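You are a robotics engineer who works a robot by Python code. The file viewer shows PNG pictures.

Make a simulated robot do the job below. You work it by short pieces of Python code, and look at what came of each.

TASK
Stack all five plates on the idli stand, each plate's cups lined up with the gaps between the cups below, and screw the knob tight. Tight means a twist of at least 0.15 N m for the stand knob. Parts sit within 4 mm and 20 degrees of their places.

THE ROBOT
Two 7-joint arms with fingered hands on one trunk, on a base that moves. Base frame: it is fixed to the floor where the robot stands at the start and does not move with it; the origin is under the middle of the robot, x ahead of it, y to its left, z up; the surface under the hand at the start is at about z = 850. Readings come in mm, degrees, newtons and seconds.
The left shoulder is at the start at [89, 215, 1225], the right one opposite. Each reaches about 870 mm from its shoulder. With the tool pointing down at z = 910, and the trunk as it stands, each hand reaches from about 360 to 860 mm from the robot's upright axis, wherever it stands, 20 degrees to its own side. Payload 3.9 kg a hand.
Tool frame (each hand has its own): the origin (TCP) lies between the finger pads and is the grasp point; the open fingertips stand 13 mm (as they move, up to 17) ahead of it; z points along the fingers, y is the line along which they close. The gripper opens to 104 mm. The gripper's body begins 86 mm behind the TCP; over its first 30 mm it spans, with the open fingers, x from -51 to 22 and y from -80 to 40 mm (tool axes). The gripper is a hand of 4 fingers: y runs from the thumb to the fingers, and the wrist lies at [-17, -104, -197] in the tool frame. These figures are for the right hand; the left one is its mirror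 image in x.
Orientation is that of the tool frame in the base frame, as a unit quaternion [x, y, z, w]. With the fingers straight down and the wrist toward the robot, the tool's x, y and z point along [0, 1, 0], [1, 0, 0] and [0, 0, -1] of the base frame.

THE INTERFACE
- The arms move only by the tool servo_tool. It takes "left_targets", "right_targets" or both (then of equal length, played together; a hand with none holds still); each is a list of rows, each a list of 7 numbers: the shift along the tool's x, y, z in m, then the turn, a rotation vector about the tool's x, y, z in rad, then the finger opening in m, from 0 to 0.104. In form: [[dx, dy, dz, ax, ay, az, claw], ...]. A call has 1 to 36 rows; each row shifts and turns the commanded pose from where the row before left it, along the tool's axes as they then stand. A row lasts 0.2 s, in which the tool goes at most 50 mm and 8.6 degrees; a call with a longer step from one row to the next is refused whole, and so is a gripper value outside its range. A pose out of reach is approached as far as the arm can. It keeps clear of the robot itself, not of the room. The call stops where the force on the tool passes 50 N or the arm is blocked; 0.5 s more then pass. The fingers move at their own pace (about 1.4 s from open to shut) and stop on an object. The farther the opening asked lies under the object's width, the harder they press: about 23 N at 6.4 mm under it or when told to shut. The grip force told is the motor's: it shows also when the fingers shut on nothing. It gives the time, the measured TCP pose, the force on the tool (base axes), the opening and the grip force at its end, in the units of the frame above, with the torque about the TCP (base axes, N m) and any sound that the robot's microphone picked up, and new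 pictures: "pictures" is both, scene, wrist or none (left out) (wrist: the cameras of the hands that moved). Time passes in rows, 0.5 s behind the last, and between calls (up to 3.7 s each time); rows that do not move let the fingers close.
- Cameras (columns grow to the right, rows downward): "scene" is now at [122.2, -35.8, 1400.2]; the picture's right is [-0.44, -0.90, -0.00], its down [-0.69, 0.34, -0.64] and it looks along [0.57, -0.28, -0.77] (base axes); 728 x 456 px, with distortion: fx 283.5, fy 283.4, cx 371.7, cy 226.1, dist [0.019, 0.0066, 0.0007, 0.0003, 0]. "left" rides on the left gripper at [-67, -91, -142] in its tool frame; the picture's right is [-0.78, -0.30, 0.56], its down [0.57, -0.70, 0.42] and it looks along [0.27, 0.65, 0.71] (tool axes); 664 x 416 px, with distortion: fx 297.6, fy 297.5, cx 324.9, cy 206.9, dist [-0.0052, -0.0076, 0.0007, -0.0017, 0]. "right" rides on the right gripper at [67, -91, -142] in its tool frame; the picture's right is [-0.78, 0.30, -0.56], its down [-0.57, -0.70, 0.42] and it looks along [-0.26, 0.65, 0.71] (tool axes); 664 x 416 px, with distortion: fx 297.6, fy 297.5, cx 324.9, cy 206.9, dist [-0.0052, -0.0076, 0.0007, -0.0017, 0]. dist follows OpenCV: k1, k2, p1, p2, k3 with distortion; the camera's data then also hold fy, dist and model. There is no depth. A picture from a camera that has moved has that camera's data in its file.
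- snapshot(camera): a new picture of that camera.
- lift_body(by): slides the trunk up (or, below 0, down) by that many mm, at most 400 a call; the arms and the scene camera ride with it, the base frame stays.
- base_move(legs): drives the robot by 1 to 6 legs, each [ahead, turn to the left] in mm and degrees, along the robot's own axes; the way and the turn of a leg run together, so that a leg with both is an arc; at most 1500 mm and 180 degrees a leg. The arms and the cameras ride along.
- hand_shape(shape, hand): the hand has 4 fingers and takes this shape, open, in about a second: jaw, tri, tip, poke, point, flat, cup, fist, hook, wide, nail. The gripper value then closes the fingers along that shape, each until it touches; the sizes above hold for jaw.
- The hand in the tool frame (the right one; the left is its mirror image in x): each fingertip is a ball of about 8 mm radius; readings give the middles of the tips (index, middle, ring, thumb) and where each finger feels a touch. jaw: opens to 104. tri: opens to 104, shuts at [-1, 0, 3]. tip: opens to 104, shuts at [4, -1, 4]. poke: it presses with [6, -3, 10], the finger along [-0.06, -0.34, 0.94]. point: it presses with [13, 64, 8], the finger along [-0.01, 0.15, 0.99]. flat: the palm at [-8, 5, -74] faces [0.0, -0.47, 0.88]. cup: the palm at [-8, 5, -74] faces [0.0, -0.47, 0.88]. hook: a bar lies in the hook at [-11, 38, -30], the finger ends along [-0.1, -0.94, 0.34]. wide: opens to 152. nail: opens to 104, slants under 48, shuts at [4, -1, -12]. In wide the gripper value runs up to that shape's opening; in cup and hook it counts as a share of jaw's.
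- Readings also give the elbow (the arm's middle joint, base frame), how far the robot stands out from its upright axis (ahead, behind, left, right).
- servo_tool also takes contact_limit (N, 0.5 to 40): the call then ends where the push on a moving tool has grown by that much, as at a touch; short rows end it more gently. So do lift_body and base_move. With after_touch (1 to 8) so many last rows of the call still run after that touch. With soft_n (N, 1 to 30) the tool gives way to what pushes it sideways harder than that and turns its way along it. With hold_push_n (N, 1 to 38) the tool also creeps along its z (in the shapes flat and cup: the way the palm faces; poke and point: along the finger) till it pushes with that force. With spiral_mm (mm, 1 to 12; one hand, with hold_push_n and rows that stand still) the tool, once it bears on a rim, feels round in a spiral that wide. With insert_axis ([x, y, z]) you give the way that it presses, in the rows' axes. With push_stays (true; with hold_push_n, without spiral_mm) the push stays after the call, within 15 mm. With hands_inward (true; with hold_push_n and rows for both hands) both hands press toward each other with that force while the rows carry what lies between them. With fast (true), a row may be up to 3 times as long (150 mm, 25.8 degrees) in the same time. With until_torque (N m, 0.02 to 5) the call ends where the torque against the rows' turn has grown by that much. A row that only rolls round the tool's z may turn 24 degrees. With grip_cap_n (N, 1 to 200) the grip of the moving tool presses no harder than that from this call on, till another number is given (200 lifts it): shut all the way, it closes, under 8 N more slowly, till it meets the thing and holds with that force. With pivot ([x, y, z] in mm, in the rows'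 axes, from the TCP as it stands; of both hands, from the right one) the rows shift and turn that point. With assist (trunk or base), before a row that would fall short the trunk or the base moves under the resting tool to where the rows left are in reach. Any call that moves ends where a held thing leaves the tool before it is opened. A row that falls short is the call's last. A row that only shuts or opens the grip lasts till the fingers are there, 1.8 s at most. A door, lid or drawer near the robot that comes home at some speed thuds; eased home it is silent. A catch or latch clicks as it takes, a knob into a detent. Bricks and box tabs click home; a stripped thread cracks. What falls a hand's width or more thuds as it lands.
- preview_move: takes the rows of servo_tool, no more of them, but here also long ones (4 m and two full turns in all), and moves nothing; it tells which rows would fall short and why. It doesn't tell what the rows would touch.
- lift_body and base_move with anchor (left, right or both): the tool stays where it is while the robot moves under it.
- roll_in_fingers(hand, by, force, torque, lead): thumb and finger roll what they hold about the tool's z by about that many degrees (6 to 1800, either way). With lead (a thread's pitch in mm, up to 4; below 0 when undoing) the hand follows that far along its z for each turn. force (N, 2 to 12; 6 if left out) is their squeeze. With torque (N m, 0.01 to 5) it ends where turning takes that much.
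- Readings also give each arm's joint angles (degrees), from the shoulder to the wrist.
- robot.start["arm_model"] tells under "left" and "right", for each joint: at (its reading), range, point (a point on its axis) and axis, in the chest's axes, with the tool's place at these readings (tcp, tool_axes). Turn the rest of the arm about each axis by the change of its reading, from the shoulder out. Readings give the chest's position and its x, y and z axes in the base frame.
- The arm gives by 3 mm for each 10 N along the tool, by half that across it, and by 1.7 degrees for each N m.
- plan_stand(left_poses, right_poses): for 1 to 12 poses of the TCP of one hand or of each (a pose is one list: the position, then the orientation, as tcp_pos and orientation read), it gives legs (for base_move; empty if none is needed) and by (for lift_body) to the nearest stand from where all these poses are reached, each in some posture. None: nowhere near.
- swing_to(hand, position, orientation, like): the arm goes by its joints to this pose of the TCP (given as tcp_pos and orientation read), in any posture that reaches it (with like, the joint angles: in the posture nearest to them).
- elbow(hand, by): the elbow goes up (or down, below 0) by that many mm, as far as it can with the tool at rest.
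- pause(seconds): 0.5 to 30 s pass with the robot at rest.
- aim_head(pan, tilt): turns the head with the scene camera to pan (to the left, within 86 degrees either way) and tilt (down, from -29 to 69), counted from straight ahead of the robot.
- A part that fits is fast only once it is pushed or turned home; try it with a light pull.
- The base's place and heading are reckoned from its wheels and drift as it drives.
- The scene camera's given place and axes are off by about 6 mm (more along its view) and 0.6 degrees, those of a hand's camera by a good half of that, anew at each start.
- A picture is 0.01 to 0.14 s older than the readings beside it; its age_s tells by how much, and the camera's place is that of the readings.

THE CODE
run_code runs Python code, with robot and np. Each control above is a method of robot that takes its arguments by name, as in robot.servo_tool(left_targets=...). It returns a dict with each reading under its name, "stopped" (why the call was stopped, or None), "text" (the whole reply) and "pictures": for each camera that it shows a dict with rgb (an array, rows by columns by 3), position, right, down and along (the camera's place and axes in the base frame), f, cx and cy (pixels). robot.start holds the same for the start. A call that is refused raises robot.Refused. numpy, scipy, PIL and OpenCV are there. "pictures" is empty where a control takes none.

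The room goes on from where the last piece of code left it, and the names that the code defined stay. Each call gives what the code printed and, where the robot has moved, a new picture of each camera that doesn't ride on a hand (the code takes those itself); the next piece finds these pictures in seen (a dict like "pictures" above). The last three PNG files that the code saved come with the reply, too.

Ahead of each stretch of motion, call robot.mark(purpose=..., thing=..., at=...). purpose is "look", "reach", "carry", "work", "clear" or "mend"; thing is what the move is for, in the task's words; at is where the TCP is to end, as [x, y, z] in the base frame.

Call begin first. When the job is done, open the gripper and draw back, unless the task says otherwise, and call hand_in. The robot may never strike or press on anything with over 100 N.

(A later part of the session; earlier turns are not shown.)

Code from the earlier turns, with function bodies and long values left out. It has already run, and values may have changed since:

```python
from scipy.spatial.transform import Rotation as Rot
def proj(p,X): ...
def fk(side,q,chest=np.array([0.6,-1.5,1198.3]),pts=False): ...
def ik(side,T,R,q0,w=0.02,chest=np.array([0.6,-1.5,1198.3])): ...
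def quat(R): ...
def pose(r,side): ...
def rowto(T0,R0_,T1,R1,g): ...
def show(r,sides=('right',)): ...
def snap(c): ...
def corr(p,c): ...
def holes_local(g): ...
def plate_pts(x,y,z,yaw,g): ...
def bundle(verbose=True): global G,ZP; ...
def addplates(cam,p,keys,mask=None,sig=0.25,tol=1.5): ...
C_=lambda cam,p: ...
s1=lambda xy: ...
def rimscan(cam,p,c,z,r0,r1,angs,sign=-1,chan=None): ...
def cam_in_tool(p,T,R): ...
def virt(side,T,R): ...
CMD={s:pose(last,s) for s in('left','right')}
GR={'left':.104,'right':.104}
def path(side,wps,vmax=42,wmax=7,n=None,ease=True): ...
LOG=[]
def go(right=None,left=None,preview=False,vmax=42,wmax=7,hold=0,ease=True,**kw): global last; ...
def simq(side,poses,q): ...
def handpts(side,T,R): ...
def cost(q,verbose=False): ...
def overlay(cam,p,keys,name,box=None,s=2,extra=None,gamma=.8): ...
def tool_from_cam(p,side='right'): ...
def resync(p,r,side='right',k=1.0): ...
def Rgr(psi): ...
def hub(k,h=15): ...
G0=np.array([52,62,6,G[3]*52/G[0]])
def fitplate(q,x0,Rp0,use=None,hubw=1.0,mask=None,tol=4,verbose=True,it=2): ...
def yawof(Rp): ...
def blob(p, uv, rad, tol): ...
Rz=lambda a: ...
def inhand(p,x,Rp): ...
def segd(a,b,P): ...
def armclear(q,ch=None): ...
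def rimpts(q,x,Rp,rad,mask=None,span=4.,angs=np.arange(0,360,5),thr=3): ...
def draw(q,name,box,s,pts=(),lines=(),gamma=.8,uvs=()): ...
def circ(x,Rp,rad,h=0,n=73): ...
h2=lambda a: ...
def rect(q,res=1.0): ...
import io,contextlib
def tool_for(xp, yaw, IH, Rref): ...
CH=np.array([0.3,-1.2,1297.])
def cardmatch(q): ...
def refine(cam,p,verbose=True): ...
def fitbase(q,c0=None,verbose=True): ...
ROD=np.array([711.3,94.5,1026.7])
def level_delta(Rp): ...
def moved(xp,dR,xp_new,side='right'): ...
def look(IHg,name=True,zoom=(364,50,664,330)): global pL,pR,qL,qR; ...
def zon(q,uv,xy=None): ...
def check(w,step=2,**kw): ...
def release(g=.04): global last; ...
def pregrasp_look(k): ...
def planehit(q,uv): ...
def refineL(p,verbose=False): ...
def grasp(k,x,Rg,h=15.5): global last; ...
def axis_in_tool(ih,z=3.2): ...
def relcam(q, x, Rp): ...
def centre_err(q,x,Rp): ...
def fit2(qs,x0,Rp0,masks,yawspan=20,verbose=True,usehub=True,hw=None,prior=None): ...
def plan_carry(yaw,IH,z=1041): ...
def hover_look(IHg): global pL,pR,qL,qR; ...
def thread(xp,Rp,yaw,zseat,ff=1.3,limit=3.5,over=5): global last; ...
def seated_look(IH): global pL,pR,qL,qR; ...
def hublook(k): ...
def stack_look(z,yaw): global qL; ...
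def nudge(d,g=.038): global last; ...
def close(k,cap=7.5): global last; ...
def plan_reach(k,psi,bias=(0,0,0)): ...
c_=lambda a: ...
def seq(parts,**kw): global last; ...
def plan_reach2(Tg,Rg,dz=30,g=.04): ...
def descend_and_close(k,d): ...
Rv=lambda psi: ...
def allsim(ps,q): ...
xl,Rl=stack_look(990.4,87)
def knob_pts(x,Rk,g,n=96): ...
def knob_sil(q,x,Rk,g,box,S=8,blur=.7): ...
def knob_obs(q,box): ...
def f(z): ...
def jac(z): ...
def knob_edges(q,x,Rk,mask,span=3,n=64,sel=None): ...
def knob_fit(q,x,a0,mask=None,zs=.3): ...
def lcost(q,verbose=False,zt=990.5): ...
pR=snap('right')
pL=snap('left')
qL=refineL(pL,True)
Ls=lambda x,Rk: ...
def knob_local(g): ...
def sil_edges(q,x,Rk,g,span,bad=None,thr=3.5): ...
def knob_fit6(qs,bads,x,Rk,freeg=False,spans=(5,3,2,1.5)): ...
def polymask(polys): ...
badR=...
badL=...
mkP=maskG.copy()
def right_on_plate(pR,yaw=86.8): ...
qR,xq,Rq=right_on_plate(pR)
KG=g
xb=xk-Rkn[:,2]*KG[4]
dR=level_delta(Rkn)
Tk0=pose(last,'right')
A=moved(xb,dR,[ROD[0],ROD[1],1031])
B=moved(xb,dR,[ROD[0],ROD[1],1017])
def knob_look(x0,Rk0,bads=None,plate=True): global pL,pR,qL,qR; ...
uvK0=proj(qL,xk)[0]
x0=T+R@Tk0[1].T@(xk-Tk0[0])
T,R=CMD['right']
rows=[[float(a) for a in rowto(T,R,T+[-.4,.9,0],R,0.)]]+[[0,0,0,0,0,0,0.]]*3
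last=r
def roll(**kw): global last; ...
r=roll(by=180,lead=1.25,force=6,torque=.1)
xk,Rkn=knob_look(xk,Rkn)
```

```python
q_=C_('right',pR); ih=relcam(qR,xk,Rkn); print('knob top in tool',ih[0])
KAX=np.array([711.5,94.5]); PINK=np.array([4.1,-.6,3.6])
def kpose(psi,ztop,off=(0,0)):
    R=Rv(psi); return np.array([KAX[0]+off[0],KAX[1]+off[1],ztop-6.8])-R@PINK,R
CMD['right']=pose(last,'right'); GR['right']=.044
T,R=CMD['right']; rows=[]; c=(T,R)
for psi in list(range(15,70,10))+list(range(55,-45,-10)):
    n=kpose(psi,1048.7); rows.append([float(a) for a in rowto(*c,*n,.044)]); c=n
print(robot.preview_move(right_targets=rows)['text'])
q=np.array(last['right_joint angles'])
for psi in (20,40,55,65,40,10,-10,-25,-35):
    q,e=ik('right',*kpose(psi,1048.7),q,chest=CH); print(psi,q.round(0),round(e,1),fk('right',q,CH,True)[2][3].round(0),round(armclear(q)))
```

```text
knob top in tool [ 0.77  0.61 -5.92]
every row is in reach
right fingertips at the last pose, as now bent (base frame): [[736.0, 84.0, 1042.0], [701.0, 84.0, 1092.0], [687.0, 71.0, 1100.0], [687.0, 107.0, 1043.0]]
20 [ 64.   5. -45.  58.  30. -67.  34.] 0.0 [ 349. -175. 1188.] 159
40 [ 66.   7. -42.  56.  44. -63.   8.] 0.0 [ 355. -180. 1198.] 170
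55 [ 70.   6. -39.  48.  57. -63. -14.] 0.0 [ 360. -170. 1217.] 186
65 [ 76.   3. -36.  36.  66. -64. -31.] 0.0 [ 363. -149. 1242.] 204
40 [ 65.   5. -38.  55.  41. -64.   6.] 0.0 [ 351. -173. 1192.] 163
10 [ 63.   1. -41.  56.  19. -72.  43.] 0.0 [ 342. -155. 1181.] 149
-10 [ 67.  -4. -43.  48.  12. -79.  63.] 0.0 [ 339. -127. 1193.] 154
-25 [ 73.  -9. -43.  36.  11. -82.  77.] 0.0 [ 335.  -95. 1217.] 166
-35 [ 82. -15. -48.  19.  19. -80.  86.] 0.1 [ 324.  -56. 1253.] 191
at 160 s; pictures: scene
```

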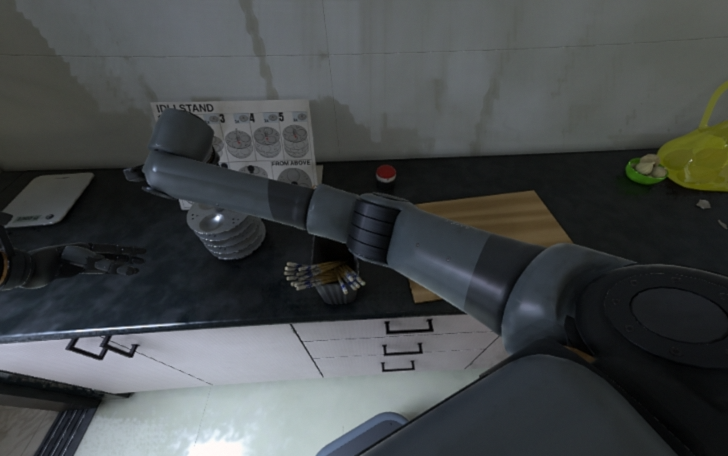

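```python
def arc(psi0,psi1,z0,z1,g,step,off0=(0,0),off1=(0,0),ease=True):
    n=int(np.ceil(abs(psi1-psi0)/step))+(1 if ease else 0); w=np.ones(n)
    if ease and n>2: w[0]=w[-1]=.5
    u=np.cumsum(w)/w.sum(); rows=[]
    for t in u:
        nx=kpose(psi0+t*(psi1-psi0),z0+t*(z1-z0),np.array(off0)*(1-t)+np.array(off1)*t); rows.append([float(a) for a in rowto(*CMD['right'],*nx,g)]); CMD['right']=nx
    return rows
def heading(R): return np.degrees(np.arctan2(R[1,1],R[0,1]))
def brief(r):
    T,R=pose(r,'right'); print('t',r['time'],r['stopped'],'| pinch',(T+R@PINK).round(1),'hd',round(heading(R),1),'F',r['right_force'],'M',r['right_moment'],'w',r['right_grip_width'],r['right_grasp_force'],{k:v for k,v in r.items() if 'sound' in k or 'mean' in k and 'right' in k})
def run(rows,**kw):
    global last
    r=robot.servo_tool(right_targets=rows,pictures='none',**kw); last=r; LOG.append(r); brief(r)
    if r['stopped']: CMD['right']=pose(r,'right')
    return r
ZK=1048.7
r=run(arc(heading(CMD['right'][1]),60,ZK-1.5,ZK,.044,8))
def klook(draw_=True):
    global xk,Rkn,pR,pL,qR,qL,xl,Rl
    pR=snap('right');pL=snap('left'); qL=refineL(pL)
    xl,Rl=fit2([qL],xl,Rl,[mkL],yawspan=20,usehub=False)
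    q=C_('right',pR); xq,Rq=fit2([q],xl-[0,1,.5],Rl,[mkP],yawspan=3,usehub=False,verbose=False)
    qR=dict(q); qR['position']=np.array(q['position'])+(xl-[0,1.0,.55]-xq)
    best=None
    for a in range(0,45,9):
        e=sil_edges(qL,xk,Rz(a),KG,1.5,None); sc=np.mean([abs((proj(qL,knob_local(KG)[o[0]]@Rz(a).T+xk)[0]-o[1])@o[2]) for o in e if o[0]<96])
        if best is None or sc<best[0]: best=(sc,a)
    sh=np.round(proj(qL,xk)[0]-uvK0).astype(int); bl=np.roll(badL,(sh[1],sh[0]),(0,1))
    xk,Rkn,g,E=knob_fit6([qR,qL],[badR,bl],xk,Rz(best[1]),spans=(3,2,1.5)); print('knob in tool',relcam(qR,xk,Rkn)[0])
    if draw_:
        draw(qR,'r.png',(170,170,400,400),4,[ROD],Ls(xk,Rkn),gamma=.55)
        draw(qL,'l.png',(370,80,664,310),4,holes_local(G0)[:9]@Rl.T+xl,Ls(xk,Rkn)+[circ(xl,Rl,75)],gamma=.7)
mkL=np.zeros((416,664),np.uint8); mkL[140:215,545:664]=1
klook()
```

```text
t 161.7 None | pinch [ 712.6   95.2 1041.5] hd 59.9 F [-0.1, -0.3, 0.4] M [-0.01, -0.02, 0.01] w 41.8 0.0 {}
plate [711.39  95.28 990.13] tilt [-0.05  0.05] yaw 86.7 n [(8, 26)] med 0.07
top [ 711.01   94.45 1048.23] bottom [ 711.05   93.78 1017.58] tilt [-0.09  1.27] yaw 39.0 n [74, 112] med 0.28 
knob in tool [ 4.8   0.11 -3.82]
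at 162 s; pictures: scene, r.png, l.png
```

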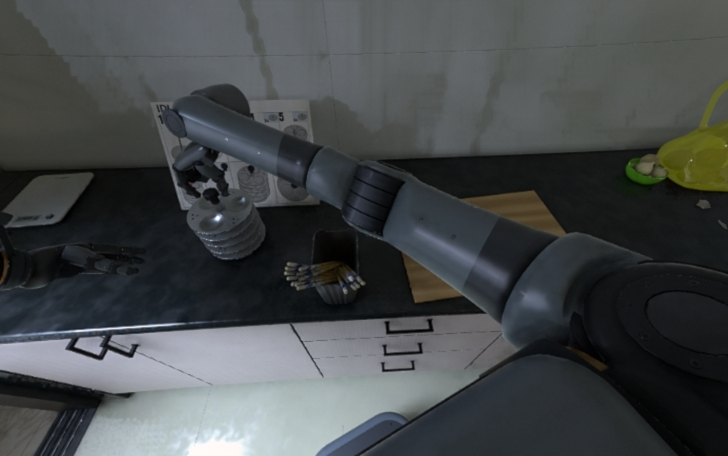

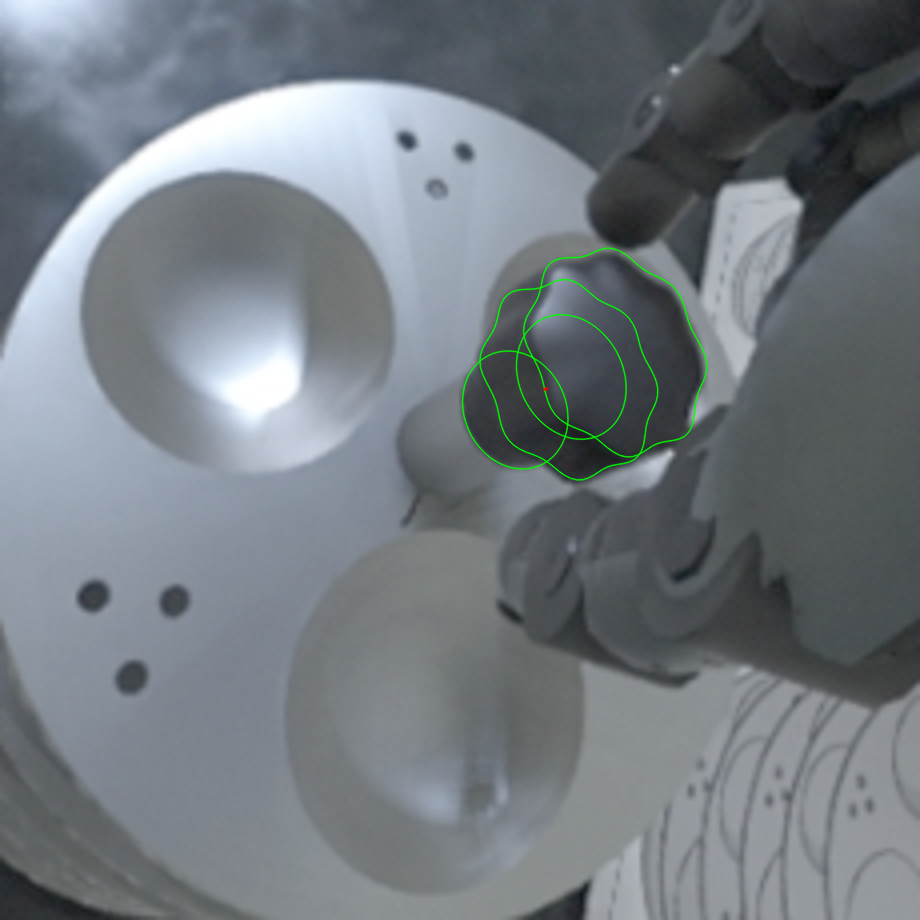

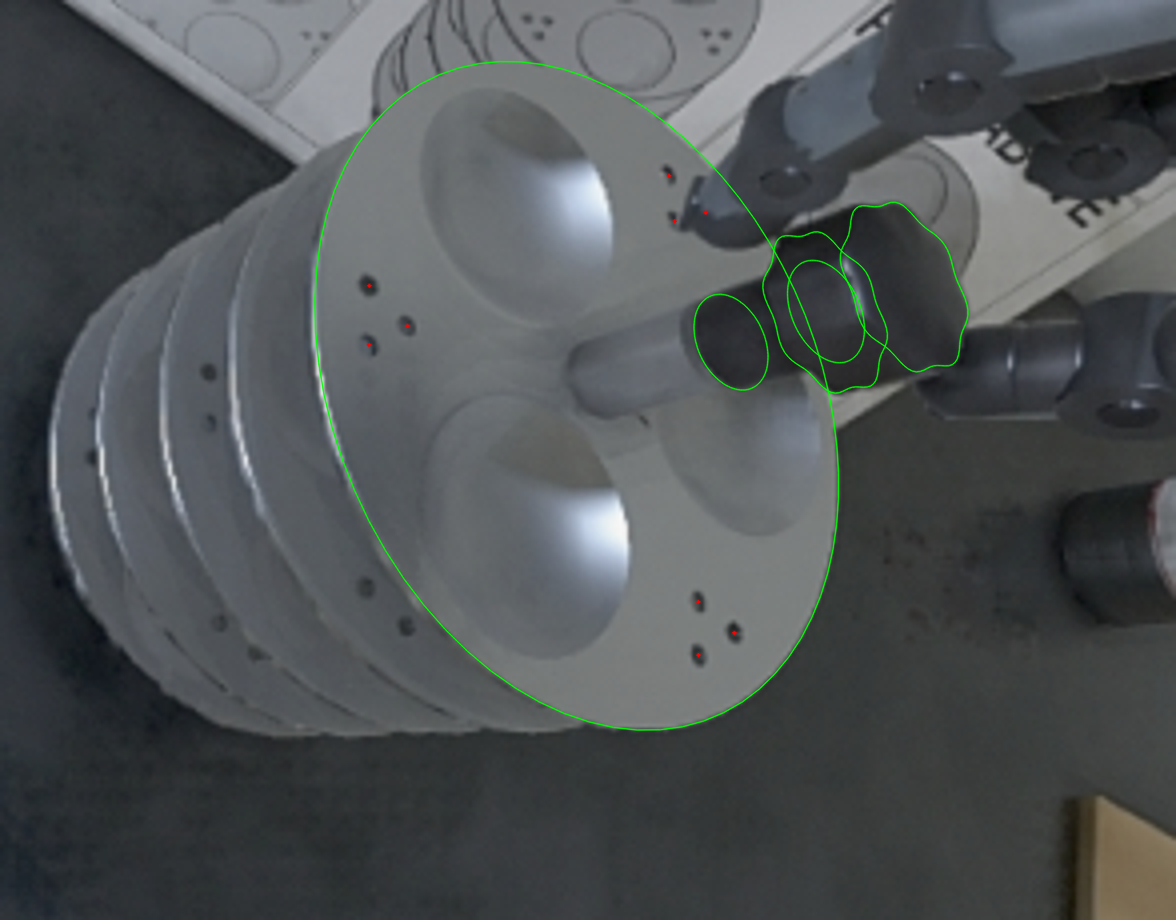

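```python
SH=[[0,0,0,0,0,0,0.]]
r=run(SH+arc(60,-20,ZK,ZK-.3,0.,8),grip_cap_n=8,until_torque=.12); ZK-=.3; GR['right']=0.
print(r.get('right_touch'))
klook()
```

```text
t 165.5 None | pinch [ 711.7   93.8 1041. ] hd -20.3 F [-3.6, -2.6, -0.4] M [-0.03, 0.03, 0.08] w 25.6 7.7 {}
[[6.6, 13.7, 3.7], None, None, [0.1, -15.3, 3.0]]
plate [711.48  95.86 990.47] tilt [0.01 0.04] yaw 86.7 n [(9, 26)] med 0.08
top [ 711.08   94.97 1048.33] bottom [ 711.28   94.34 1017.68] tilt [-0.38  1.18] yaw 8.7 n [74, 110] med 0.11 
knob in tool [ 4.51 -0.92 -3.12]
at 165 s; pictures: scene, r.png, l.png
```

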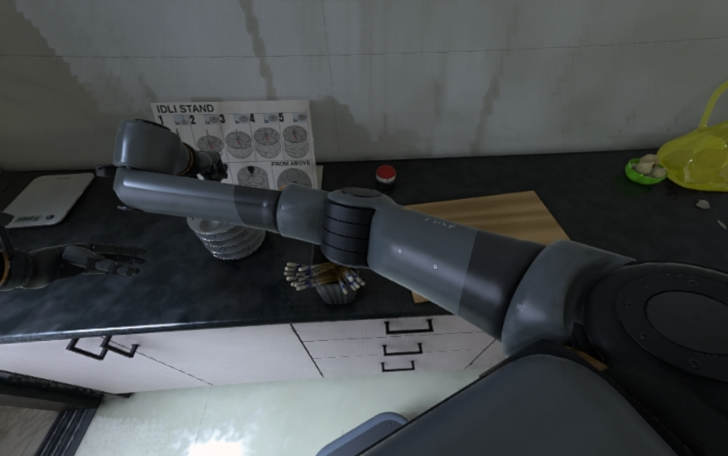

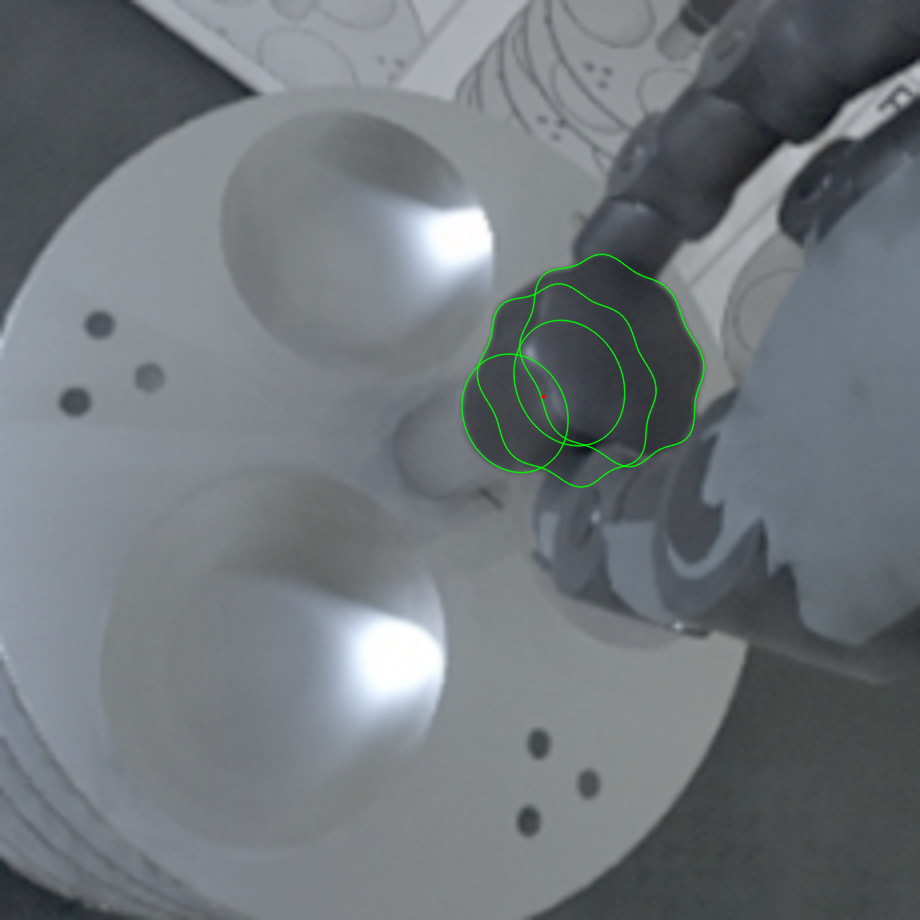

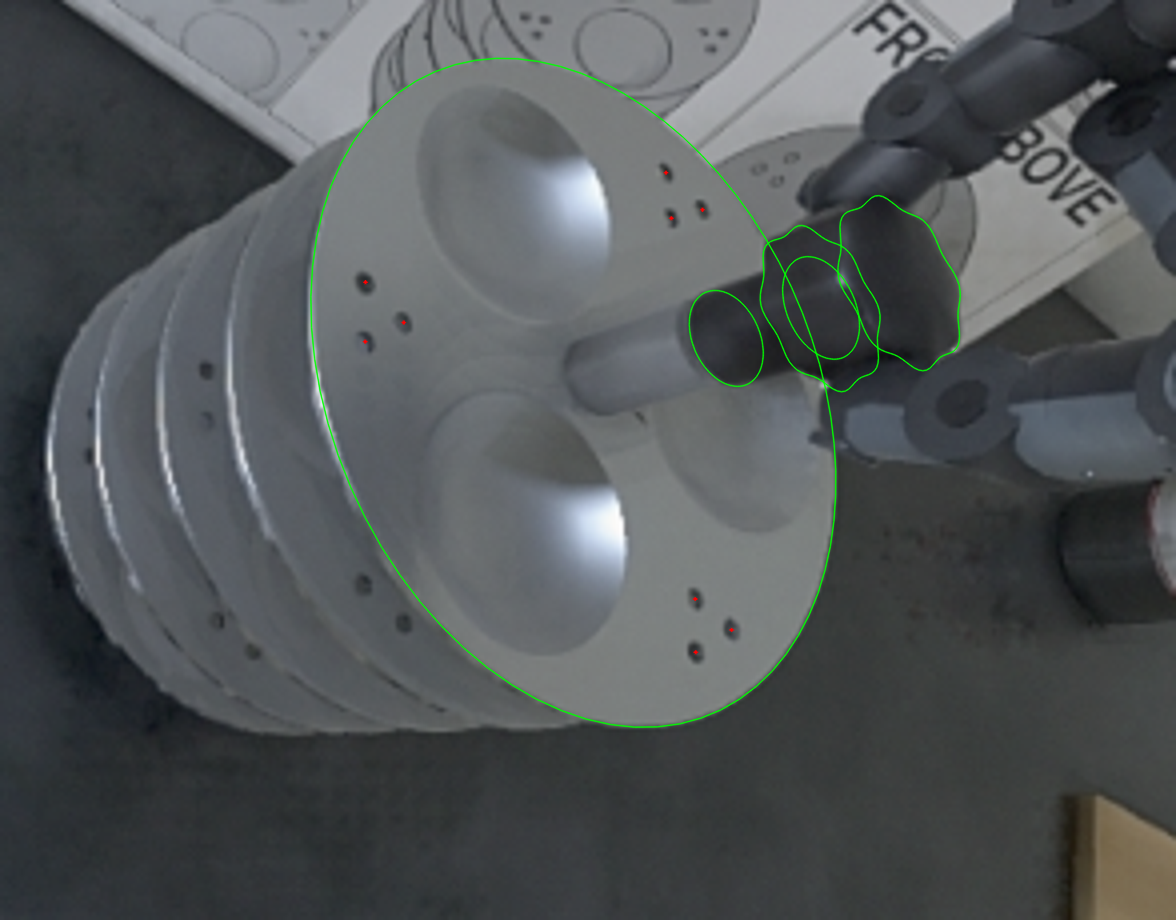

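```python
PIV=[4.1,-.6,0.]
def rollrows(deg,g,step):
    n=int(np.ceil(abs(deg)/step))+1; w=np.ones(n); w[0]=w[-1]=.5
    T,R=CMD['right']; P=T+R@PIV; Rn=R@Rot.from_euler('z',deg,degrees=True).as_matrix(); CMD['right']=(P-Rn@PIV,Rn)
    return [[0,0,0,0,0,float(np.radians(deg*a)),g] for a in w/w.sum()]
def back(shift=(0,0,0),to=60,g=.045):
    rows=[[0,0,0,0,0,0,g]]; T,R=CMD['right']
    if np.linalg.norm(shift)>0:
        rows.append([float(a) for a in rowto(T,R,T+shift,R,g)]); CMD['right']=(T+np.array(shift),R)
    rows+=rollrows(heading(CMD['right'][1])-to,g,16); GR['right']=g
    return run(rows,pivot=PIV)
def stroke(deg=80,cap=8,tq=.13,step=10):
    GR['right']=0.
    return run(SH+rollrows(deg,0.,step),pivot=PIV,grip_cap_n=cap,until_torque=tq)
def quick():
    b=io.StringIO()
    with contextlib.redirect_stdout(b): klook()
    print('   plate',xl.round(1),round(yawof(Rl),1),'knob over plate',round(xk[2]-xl[2],2),'knob yaw',round(np.degrees(np.arctan2(Rkn[1,0],Rkn[0,0]))%45,1),'in tool',relcam(qR,xk,Rkn)[0].round(1))
for i in range(4):
    r=back((-.5,-.4,-.3) if i==0 else (0,0,-.6) if i==2 else (0,0,0))
    if r['stopped']: break
    r=stroke(); quick()
    if r['stopped'] or abs(yawof(Rl)-86.7)>3 or np.linalg.norm(r['right_force'])>9: break
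```

```text
t 169.1 None | pinch [ 711.2   93.6 1041.5] hd 60.2 F [0.0, -0.3, 0.5] M [0.02, 0.03, 0.0] w 45.7 0.1 {}
t 172.5 None | pinch [ 711.    94.4 1042.1] hd -19.8 F [-2.0, -0.6, -0.3] M [0.02, 0.0, 0.01] w 26.9 7.9 {}
   plate [711.3  95.8 990.5] 86.7 knob over plate 57.48 knob yaw 20.6 in tool [ 4.  -0.3 -3.3]
t 175.6 None | pinch [ 712.    93.3 1042.7] hd 59.9 F [-0.4, 1.4, -0.5] M [0.01, 0.03, 0.02] w 44.9 0.0 {}
t 178.7 None | pinch [ 710.5   93.8 1041.9] hd -20.2 F [1.1, -0.3, 1.3] M [-0.02, -0.03, 0.06] w 26.0 3.5 {}
   plate [711.3  95.7 990.3] 86.8 knob over plate 57.3 knob yaw 37.0 in tool [ 4.6 -0.1 -2.8]
t 181.8 None | pinch [ 711.2   94.6 1040.5] hd 59.9 F [0.6, -0.4, 0.2] M [0.01, -0.02, 0.02] w 43.8 0.0 {}
t 185.3 None | pinch [ 713.2   94.7 1040.9] hd -20.4 F [-0.9, 0.2, -0.1] M [0.03, 0.06, 0.01] w 23.4 8.0 {}
   plate [711.3  95.5 990.2] 86.7 knob over plate 57.13 knob yaw 3.4 in tool [ 3.7 -1.7 -3. ]
t 188.2 None | pinch [ 712.3   93.3 1040.1] hd 60.0 F [0.2, -0.5, 0.4] M [0.0, 0.05, 0.0] w 43.9 0.1 {}
t 191.2 None | pinch [ 710.9   95.7 1041.5] hd -20.2 F [-2.1, 0.8, 1.0] M [-0.02, 0.05, 0.0] w 24.0 8.1 {}
   plate [711.3  95.9 990.6] 86.7 knob over plate 56.6 knob yaw 18.8 in tool [ 4.   0.1 -1.9]
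at 191 s; pictures: scene, r.png, l.png
```

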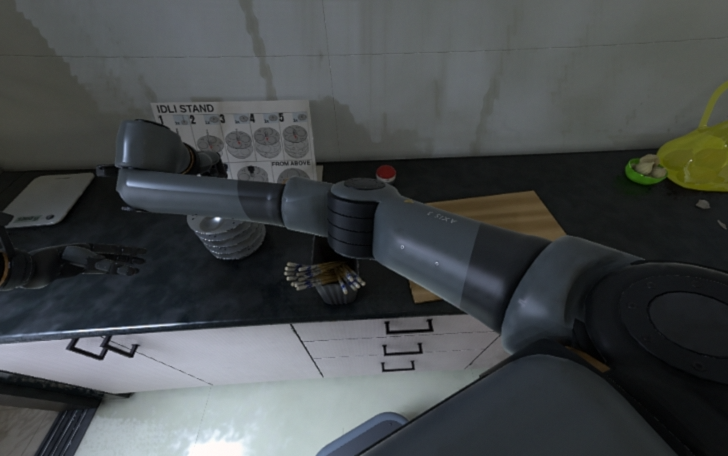

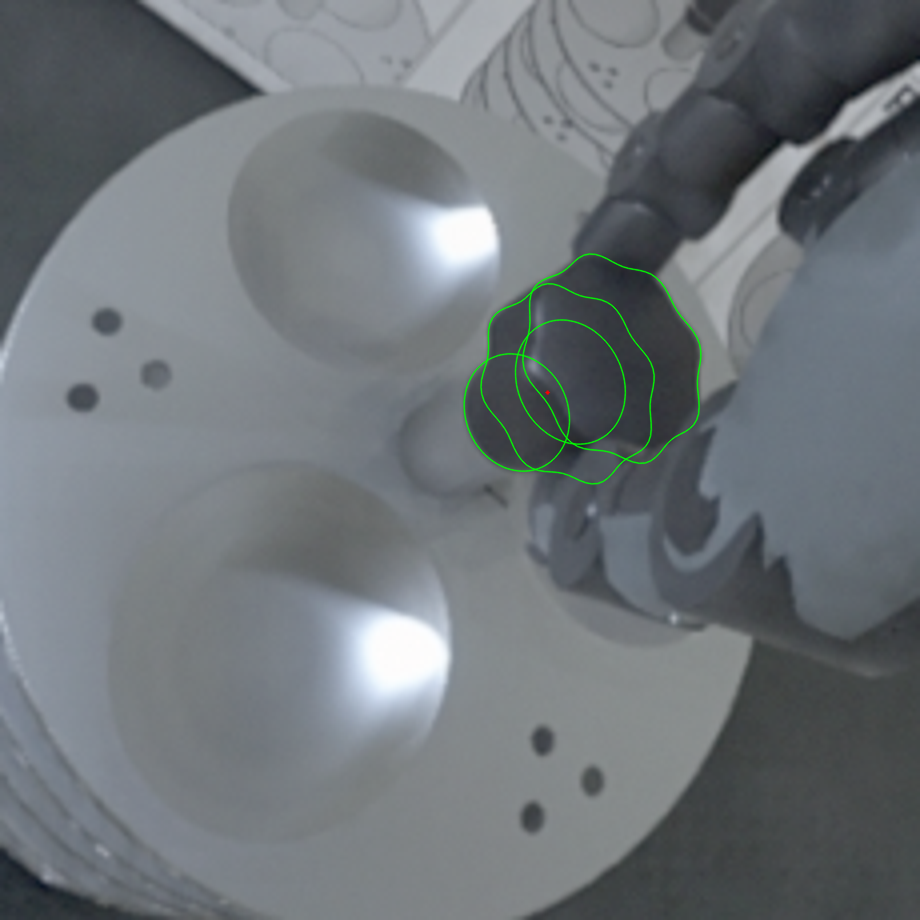

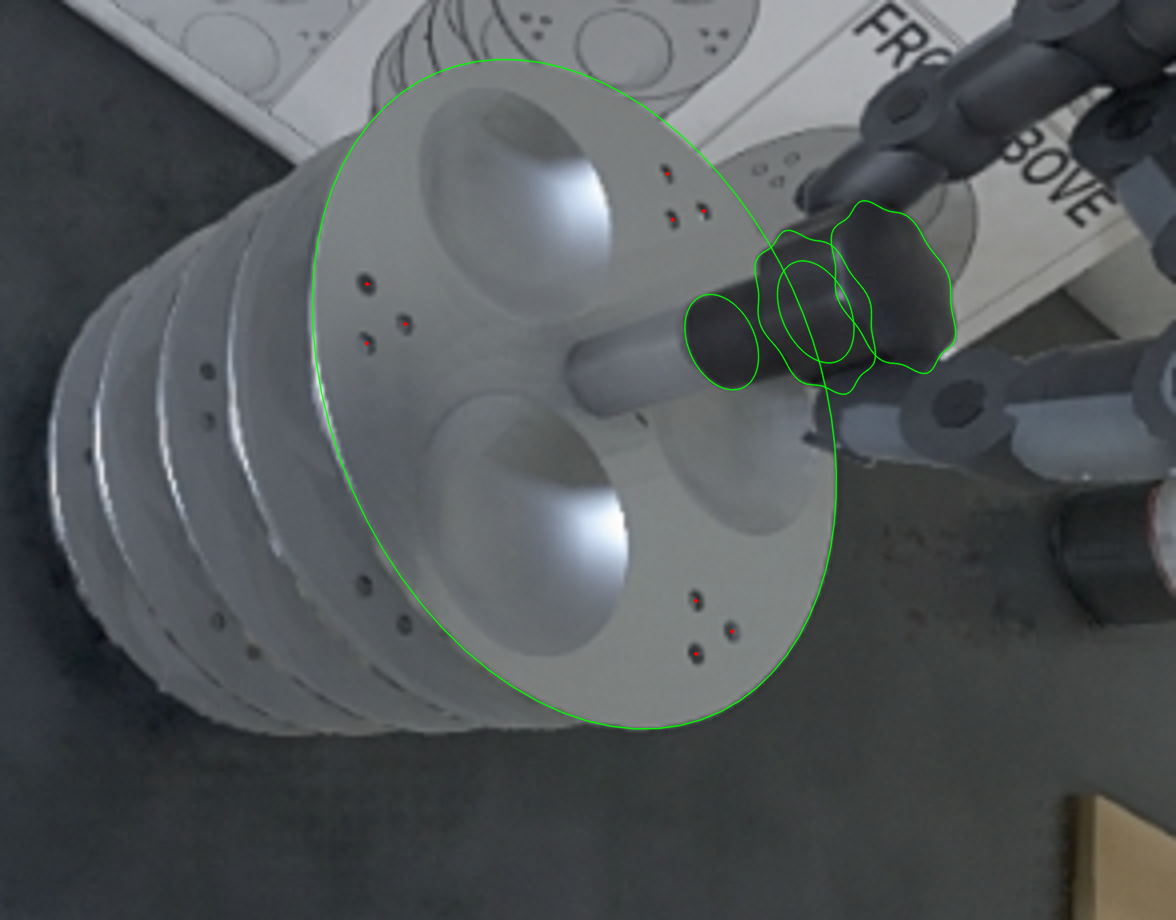

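```python
for i in range(6):
    r=back((0,0,-1.2) if i==0 else (0,0,-.6) if i==3 else (0,0,0))
    if r['stopped']: break
    y0=np.degrees(np.arctan2(Rkn[1,0],Rkn[0,0]))
    r=stroke(cap=13,step=10 if i<2 else 8); quick()
    dy=(np.degrees(np.arctan2(Rkn[1,0],Rkn[0,0]))-y0+77+22.5)%45-22.5; print('   turn short by',round(dy,1))
    if r['stopped'] or abs(yawof(Rl)-86.7)>2 or np.linalg.norm(r['right_force'])>9 or abs(dy)>10 or r['right_moment'][2]>.11: break
```

```text
t 194.4 None | pinch [ 711.9   94.8 1040.2] hd 60.0 F [-0.8, 0.5, -0.2] M [0.02, 0.03, 0.01] w 44.9 0.1 {}
t 197.9 None | pinch [ 711.9   93.9 1040.7] hd -20.2 F [0.1, 2.4, 0.5] M [0.01, 0.03, 0.04] w 25.6 12.7 {}
   plate [711.3  95.6 990.4] 86.7 knob over plate 56.45 knob yaw 34.2 in tool [ 4.  -0.4 -3.5]
   turn short by 2.4
t 200.9 None | pinch [ 710.7   94.9 1040. ] hd 59.7 F [0.0, -0.2, 0.3] M [0.0, -0.01, -0.01] w 44.5 0.0 {}
t 204.0 None | pinch [ 712.1   95.7 1039.3] hd -20.1 F [0.3, 0.7, 1.7] M [-0.01, 0.02, 0.02] w 26.8 6.0 {}
   plate [711.3  95.5 990.3] 86.7 knob over plate 56.07 knob yaw 4.1 in tool [ 3.6 -0.2 -2.8]
   turn short by 1.9
t 207.0 None | pinch [ 710.9   94.1 1039.8] hd 59.7 F [-0.5, 0.2, -0.6] M [-0.02, -0.04, -0.08] w 44.7 0.1 {}
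t 210.9 None | pinch [ 710.2   95.1 1039.7] hd -20.2 F [0.6, 1.9, 1.1] M [0.01, 0.0, 0.04] w 24.5 12.8 {}
   plate [711.3  95.5 990.4] 86.8 knob over plate 55.78 knob yaw 14.1 in tool [ 3.6  0.1 -3.1]
   turn short by -3.1
t 214.1 None | pinch [ 710.6   95.3 1038.9] hd 60.0 F [-0.6, 0.7, -0.8] M [-0.03, -0.01, -0.02] w 44.1 0.2 {}
t 217.8 None | pinch [ 712.6   93.3 1039. ] hd -20.2 F [1.6, 0.3, -0.2] M [-0.01, -0.07, 0.0] w 23.0 12.8 {}
   plate [711.3  95.3 990.3] 86.8 knob over plate 55.55 knob yaw 26.2 in tool [ 4.1 -1.1 -3.7]
   turn short by -0.8
t 220.5 None | pinch [ 710.6   95.2 1039.6] hd 59.9 F [0.3, 0.6, 0.8] M [-0.02, -0.01, -0.01] w 45.7 0.0 {}
t 224.4 None | pinch [ 710.9   95.  1039.4] hd -20.0 F [0.6, 2.2, 0.5] M [0.02, -0.02, -0.02] w 25.2 8.8 {}
   plate [711.3  95.5 990.5] 86.8 knob over plate 55.31 knob yaw 39.7 in tool [ 4.3  0.3 -2.9]
   turn short by 0.5
t 227.4 None | pinch [ 711.7   93.7 1037.8] hd 59.7 F [0.0, -0.1, 0.8] M [-0.01, 0.0, -0.01] w 43.8 0.0 {}
t 230.8 None | pinch [ 712.2   95.3 1038.6] hd -20.1 F [1.9, -0.2, -0.1] M [0.02, 0.0, 0.04] w 24.8 13.1 {}
   plate [711.3  95.4 990.4] 86.7 knob over plate 55.13 knob yaw 7.8 in tool [ 3.7 -0.4 -3.3]
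   turn short by 0.1
at 231 s; pictures: scene, r.png, l.png
```

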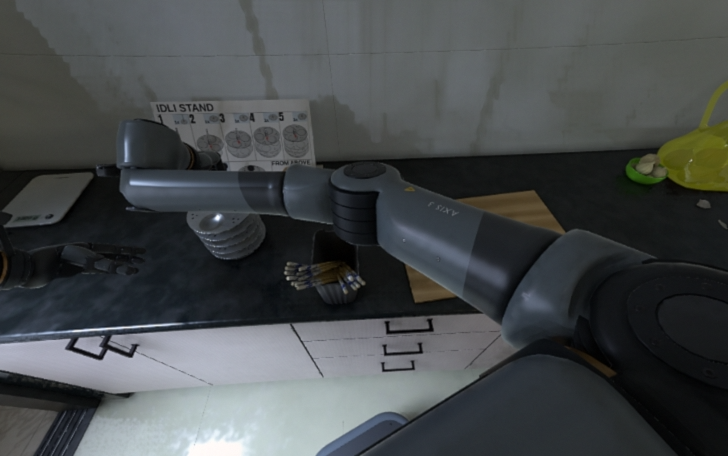

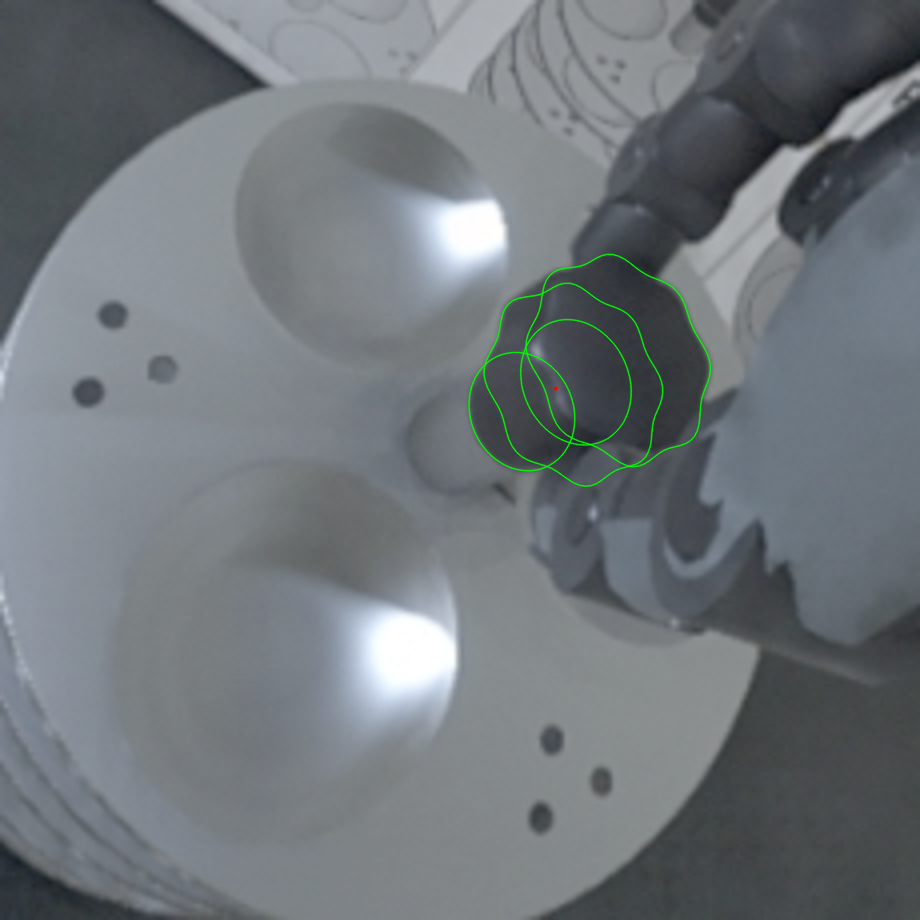

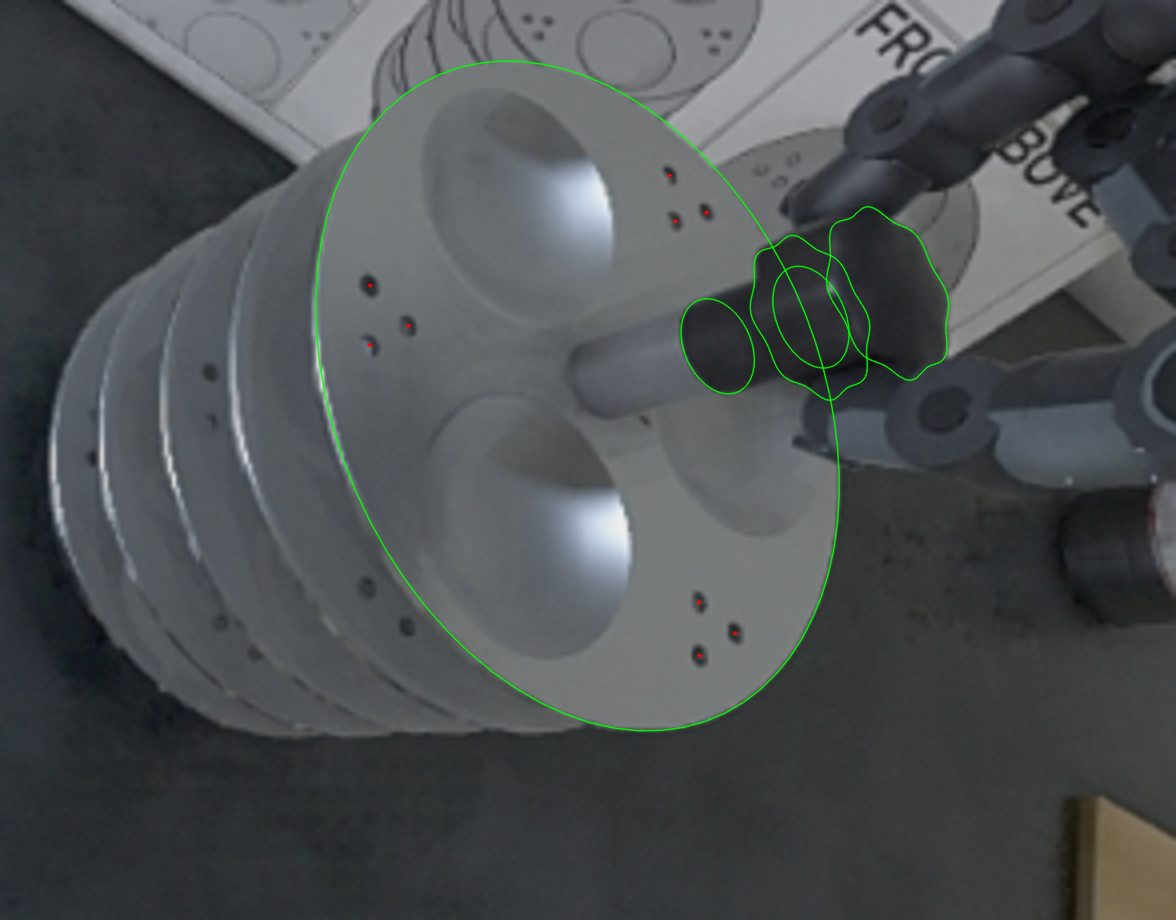

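```python
for i in range(3):
    r=back()
    if r['stopped']: break
    y0=np.degrees(np.arctan2(Rkn[1,0],Rkn[0,0]))
    r=stroke(cap=20,tq=.22,step=6); print(r.get('right_touch'),r['right_fingertips']); quick()
    dy=(np.degrees(np.arctan2(Rkn[1,0],Rkn[0,0]))-y0+77+22.5)%45-22.5; print('   turn short by',round(dy,1))
    if r['stopped'] or abs(yawof(Rl)-86.7)>2 or np.linalg.norm(r['right_force'])>9 or abs(dy)>8 or r['right_moment'][2]>.1: break
print(r['text'])
```

```text
t 233.7 None | pinch [ 712.1   94.  1039.4] hd 59.9 F [-0.3, -0.2, 0.1] M [-0.04, -0.02, -0.02] w 44.4 0.1 {}
t 238.3 None | pinch [ 711.8   94.9 1038.7] hd -20.2 F [1.3, 0.8, 1.0] M [0.04, -0.03, 0.01] w 22.8 20.0 {}
[[6.9, 13.5, 4.8], None, None, [1.1, -15.6, 3.2]] [[8.5, 17.8, 4.6], [-10.2, -2.3, -57.4], [-29.7, -4.4, -65.4], [0.2, -21.9, 1.7]]
   plate [711.3  95.2 990.3] 86.4 knob over plate 54.91 knob yaw 17.7 in tool [ 3.8 -0.6 -2.3]
   turn short by -3.1
t 241.3 None | pinch [ 710.9   94.1 1038.9] hd 60.1 F [-0.5, 0.5, -0.2] M [0.01, -0.01, -0.01] w 45.7 0.0 {}
t 246.4 None | pinch [ 711.7   94.8 1038.6] hd -19.8 F [2.8, 1.2, 0.9] M [0.03, -0.03, 0.12] w 23.1 20.0 {}
[[8.1, 14.5, 4.2], None, None, [0.3, -15.1, 2.7]] [[8.2, 18.0, 4.0], [-11.2, -3.1, -56.8], [-30.2, -4.3, -64.5], [-1.3, -20.6, 3.3]]
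   plate [711.3  95.4 990.2] 83.3 knob over plate 54.87 knob yaw 37.2 in tool [ 3.7 -0.1 -3.2]
   turn short by 6.5
time: 246.4
left_tcp_pos: [625.5, 270.5, 996.2]
left_orientation: [0.458, 0.759, -0.446, 0.124]
left_force: [0.3, 0.4, 0.3]
left_moment: [0.01, 0.03, -0.03]
left_grip_width: 103.8
left_grasp_force: 0.1
left_shape: jaw
left_fingertips: [[-11.1, 59.4, 3.1], [10.6, 59.5, 4.7], [35.1, 59.5, -0.4], [-0.7, -59.6, 1.6]]
left_joint angles: [56.8, 71.2, -81.3, 65.9, -39.6, 47.6, -159.8]
left_elbow: [253.8, 460.9, 1269.3]
right_tcp_pos: [710.9, 90.8, 1042.2]
right_orientation: [0.818, 0.575, -0.001, 0.002]
right_force: [2.8, 1.2, 0.9]
right_moment: [0.03, -0.03, 0.12]
right_grip_width: 23.1
right_grasp_force: 20.0
right_shape: tip
right_fingertips: [[8.2, 18.0, 4.0], [-11.2, -3.1, -56.8], [-30.2, -4.3, -64.5], [-1.3, -20.6, 3.3]]
right_touch: [[8.1, 14.5, 4.2], -, -, [0.3, -15.1, 2.7]]
right_joint angles: [78.0, 3.7, -69.4, 48.9, 37.4, -78.8, 83.9]
right_elbow: [360.3, -141.8, 1244.5]
right joints allow a turn about the tool's z of: [10.0, -90.0]
trunk travel left (down, up): [-753.0, 187.0]
robot x, y, heading: [-2.5, 0.4, 0.2]
stands out: [759.0, 235.0, 533.0, 294.0]
chest position: [0.6, 1.8, 1298.7]
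chest axes: [[1.0, -0.0001, -0.0007], [0.0001, 1.0, -0.0005], [0.0007, 0.0005, 1.0]]
head pan, tilt: [-26.3, 50.5]
at 246 s; pictures: scene, r.png, l.png
```

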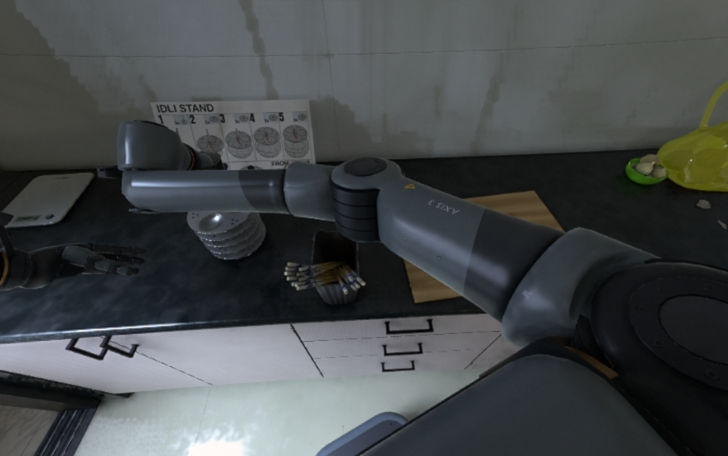

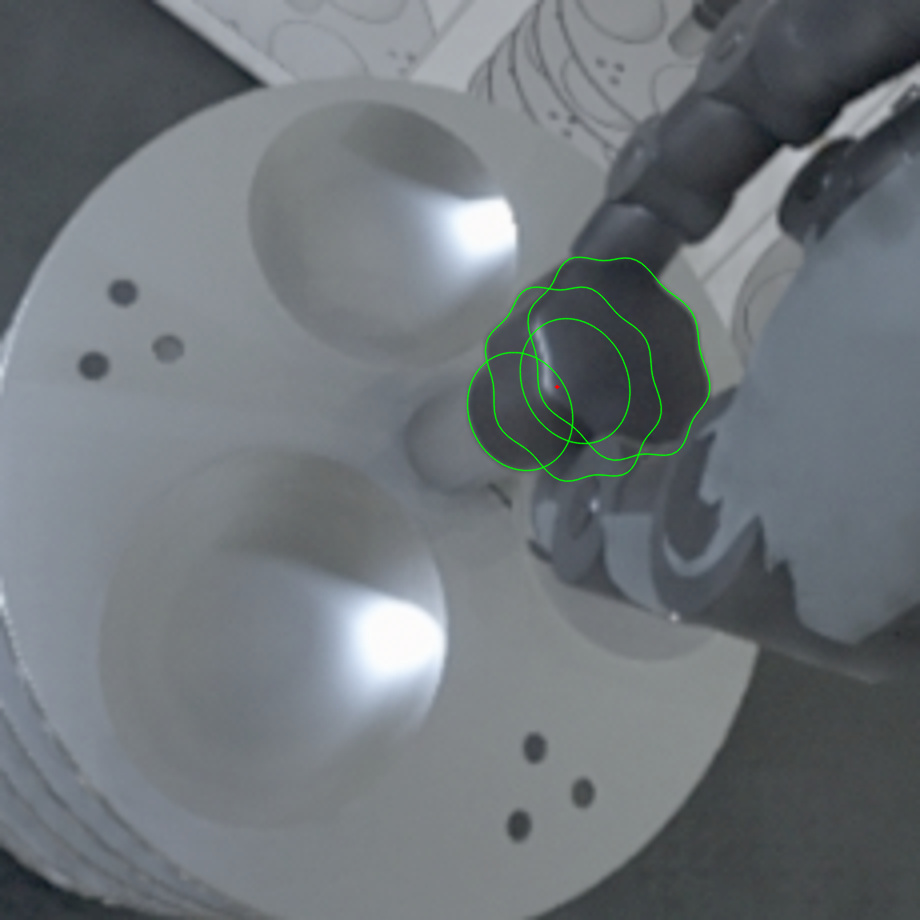

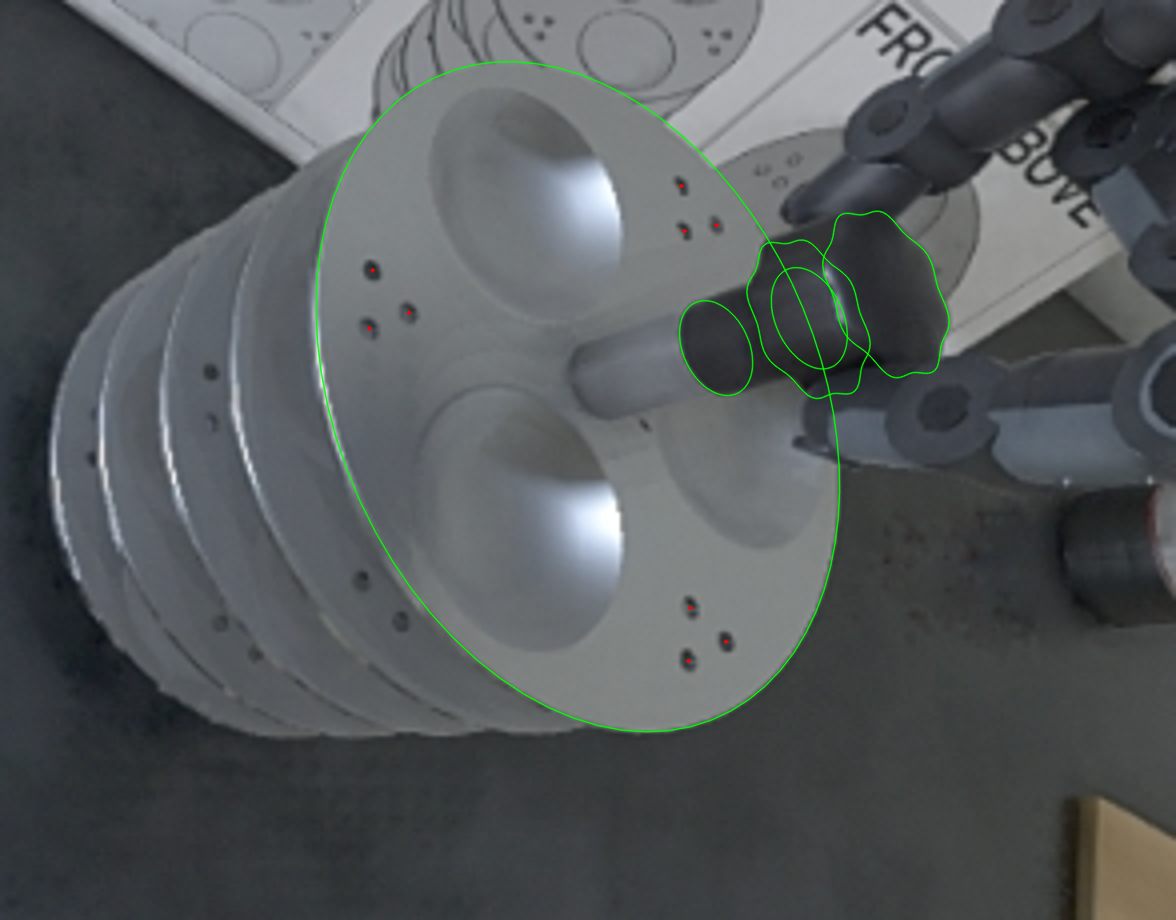

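```python
r=back(to=35); quick()
GR['right']=0.
r=run(SH+rollrows(36,0.,3),pivot=PIV,grip_cap_n=23,until_torque=.24)
print(r.get('right_touch'),r['right_fingertips']); quick()
print(r['text'])
```

```text
t 248.9 None | pinch [ 711.6   93.9 1038.9] hd 35.1 F [0.4, -0.3, -0.6] M [0.01, -0.01, -0.02] w 45.2 0.0 {}
   plate [711.3  95.5 990.3] 84.0 knob over plate 54.89 knob yaw 37.4 in tool [ 4.8  0.1 -2.5]
t 255.0 stopped in row 14 (right hand): the torque grew by the amount asked; the commanded pose is now the measured one | pinch [ 712.5   91.7 1038.5] hd 4.5 F [1.8, -2.8, 1.5] M [-0.02, -0.03, 0.22] w 21.3 22.9 {}
[[7.0, 13.5, 5.5], None, None, [2.7, -17.2, 2.9]] [[8.9, 18.0, 4.0], [-11.4, -1.1, -57.1], [-30.5, -4.3, -65.3], [0.3, -22.0, 2.9]]
   plate [711.5  93.2 990.1] 77.6 knob over plate 54.88 knob yaw 5.5 in tool [ 4.8 -0.8 -2.3]
time: 255.0
left_tcp_pos: [622.7, 269.1, 997.9]
left_orientation: [0.459, 0.759, -0.445, 0.123]
left_force: [0.0, 0.7, -0.7]
left_moment: [-0.02, 0.0, 0.01]
left_grip_width: 103.8
left_grasp_force: 0.0
left_shape: jaw
left_fingertips: [[-11.1, 59.4, 3.1], [10.6, 59.5, 4.7], [35.1, 59.5, -0.4], [-0.7, -59.6, 1.6]]
left_joint angles: [56.9, 71.3, -81.3, 66.0, -39.6, 47.7, -159.7]
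left_elbow: [253.8, 460.9, 1269.3]
right_tcp_pos: [713.4, 87.7, 1042.1]
right_orientation: [0.679, 0.734, 0.003, 0.005]
right_force: [1.8, -2.8, 1.5]
right_moment: [-0.02, -0.03, 0.22]
right_grip_width: 21.3
right_grasp_force: 22.9
right_shape: tip
right_fingertips: [[8.9, 18.0, 4.0], [-11.4, -1.1, -57.1], [-30.5, -4.3, -65.3], [0.3, -22.0, 2.9]]
right_touch: [[7.0, 13.5, 5.5], -, -, [2.7, -17.2, 2.9]]
right_joint angles: [74.6, 13.2, -68.6, 61.0, 40.7, -66.9, 63.7]
right_elbow: [368.4, -193.0, 1237.2]
right joints allow a turn about the tool's z of: [40.0, -60.0]
trunk travel left (down, up): [-751.0, 189.0]
robot x, y, heading: [-2.5, 0.4, 0.2]
stands out: [758.0, 235.0, 532.0, 289.0]
chest position: [1.0, -1.6, 1297.6]
chest axes: [[1.0, -0.0003, -0.0001], [0.0003, 1.0, 0.0009], [0.0001, -0.0009, 1.0]]
head pan, tilt: [-26.3, 50.5]
stopped in row 14 (right hand): the torque grew by the amount asked; the commanded pose is now the measured one
at 255 s; pictures: scene, r.png, l.png
```

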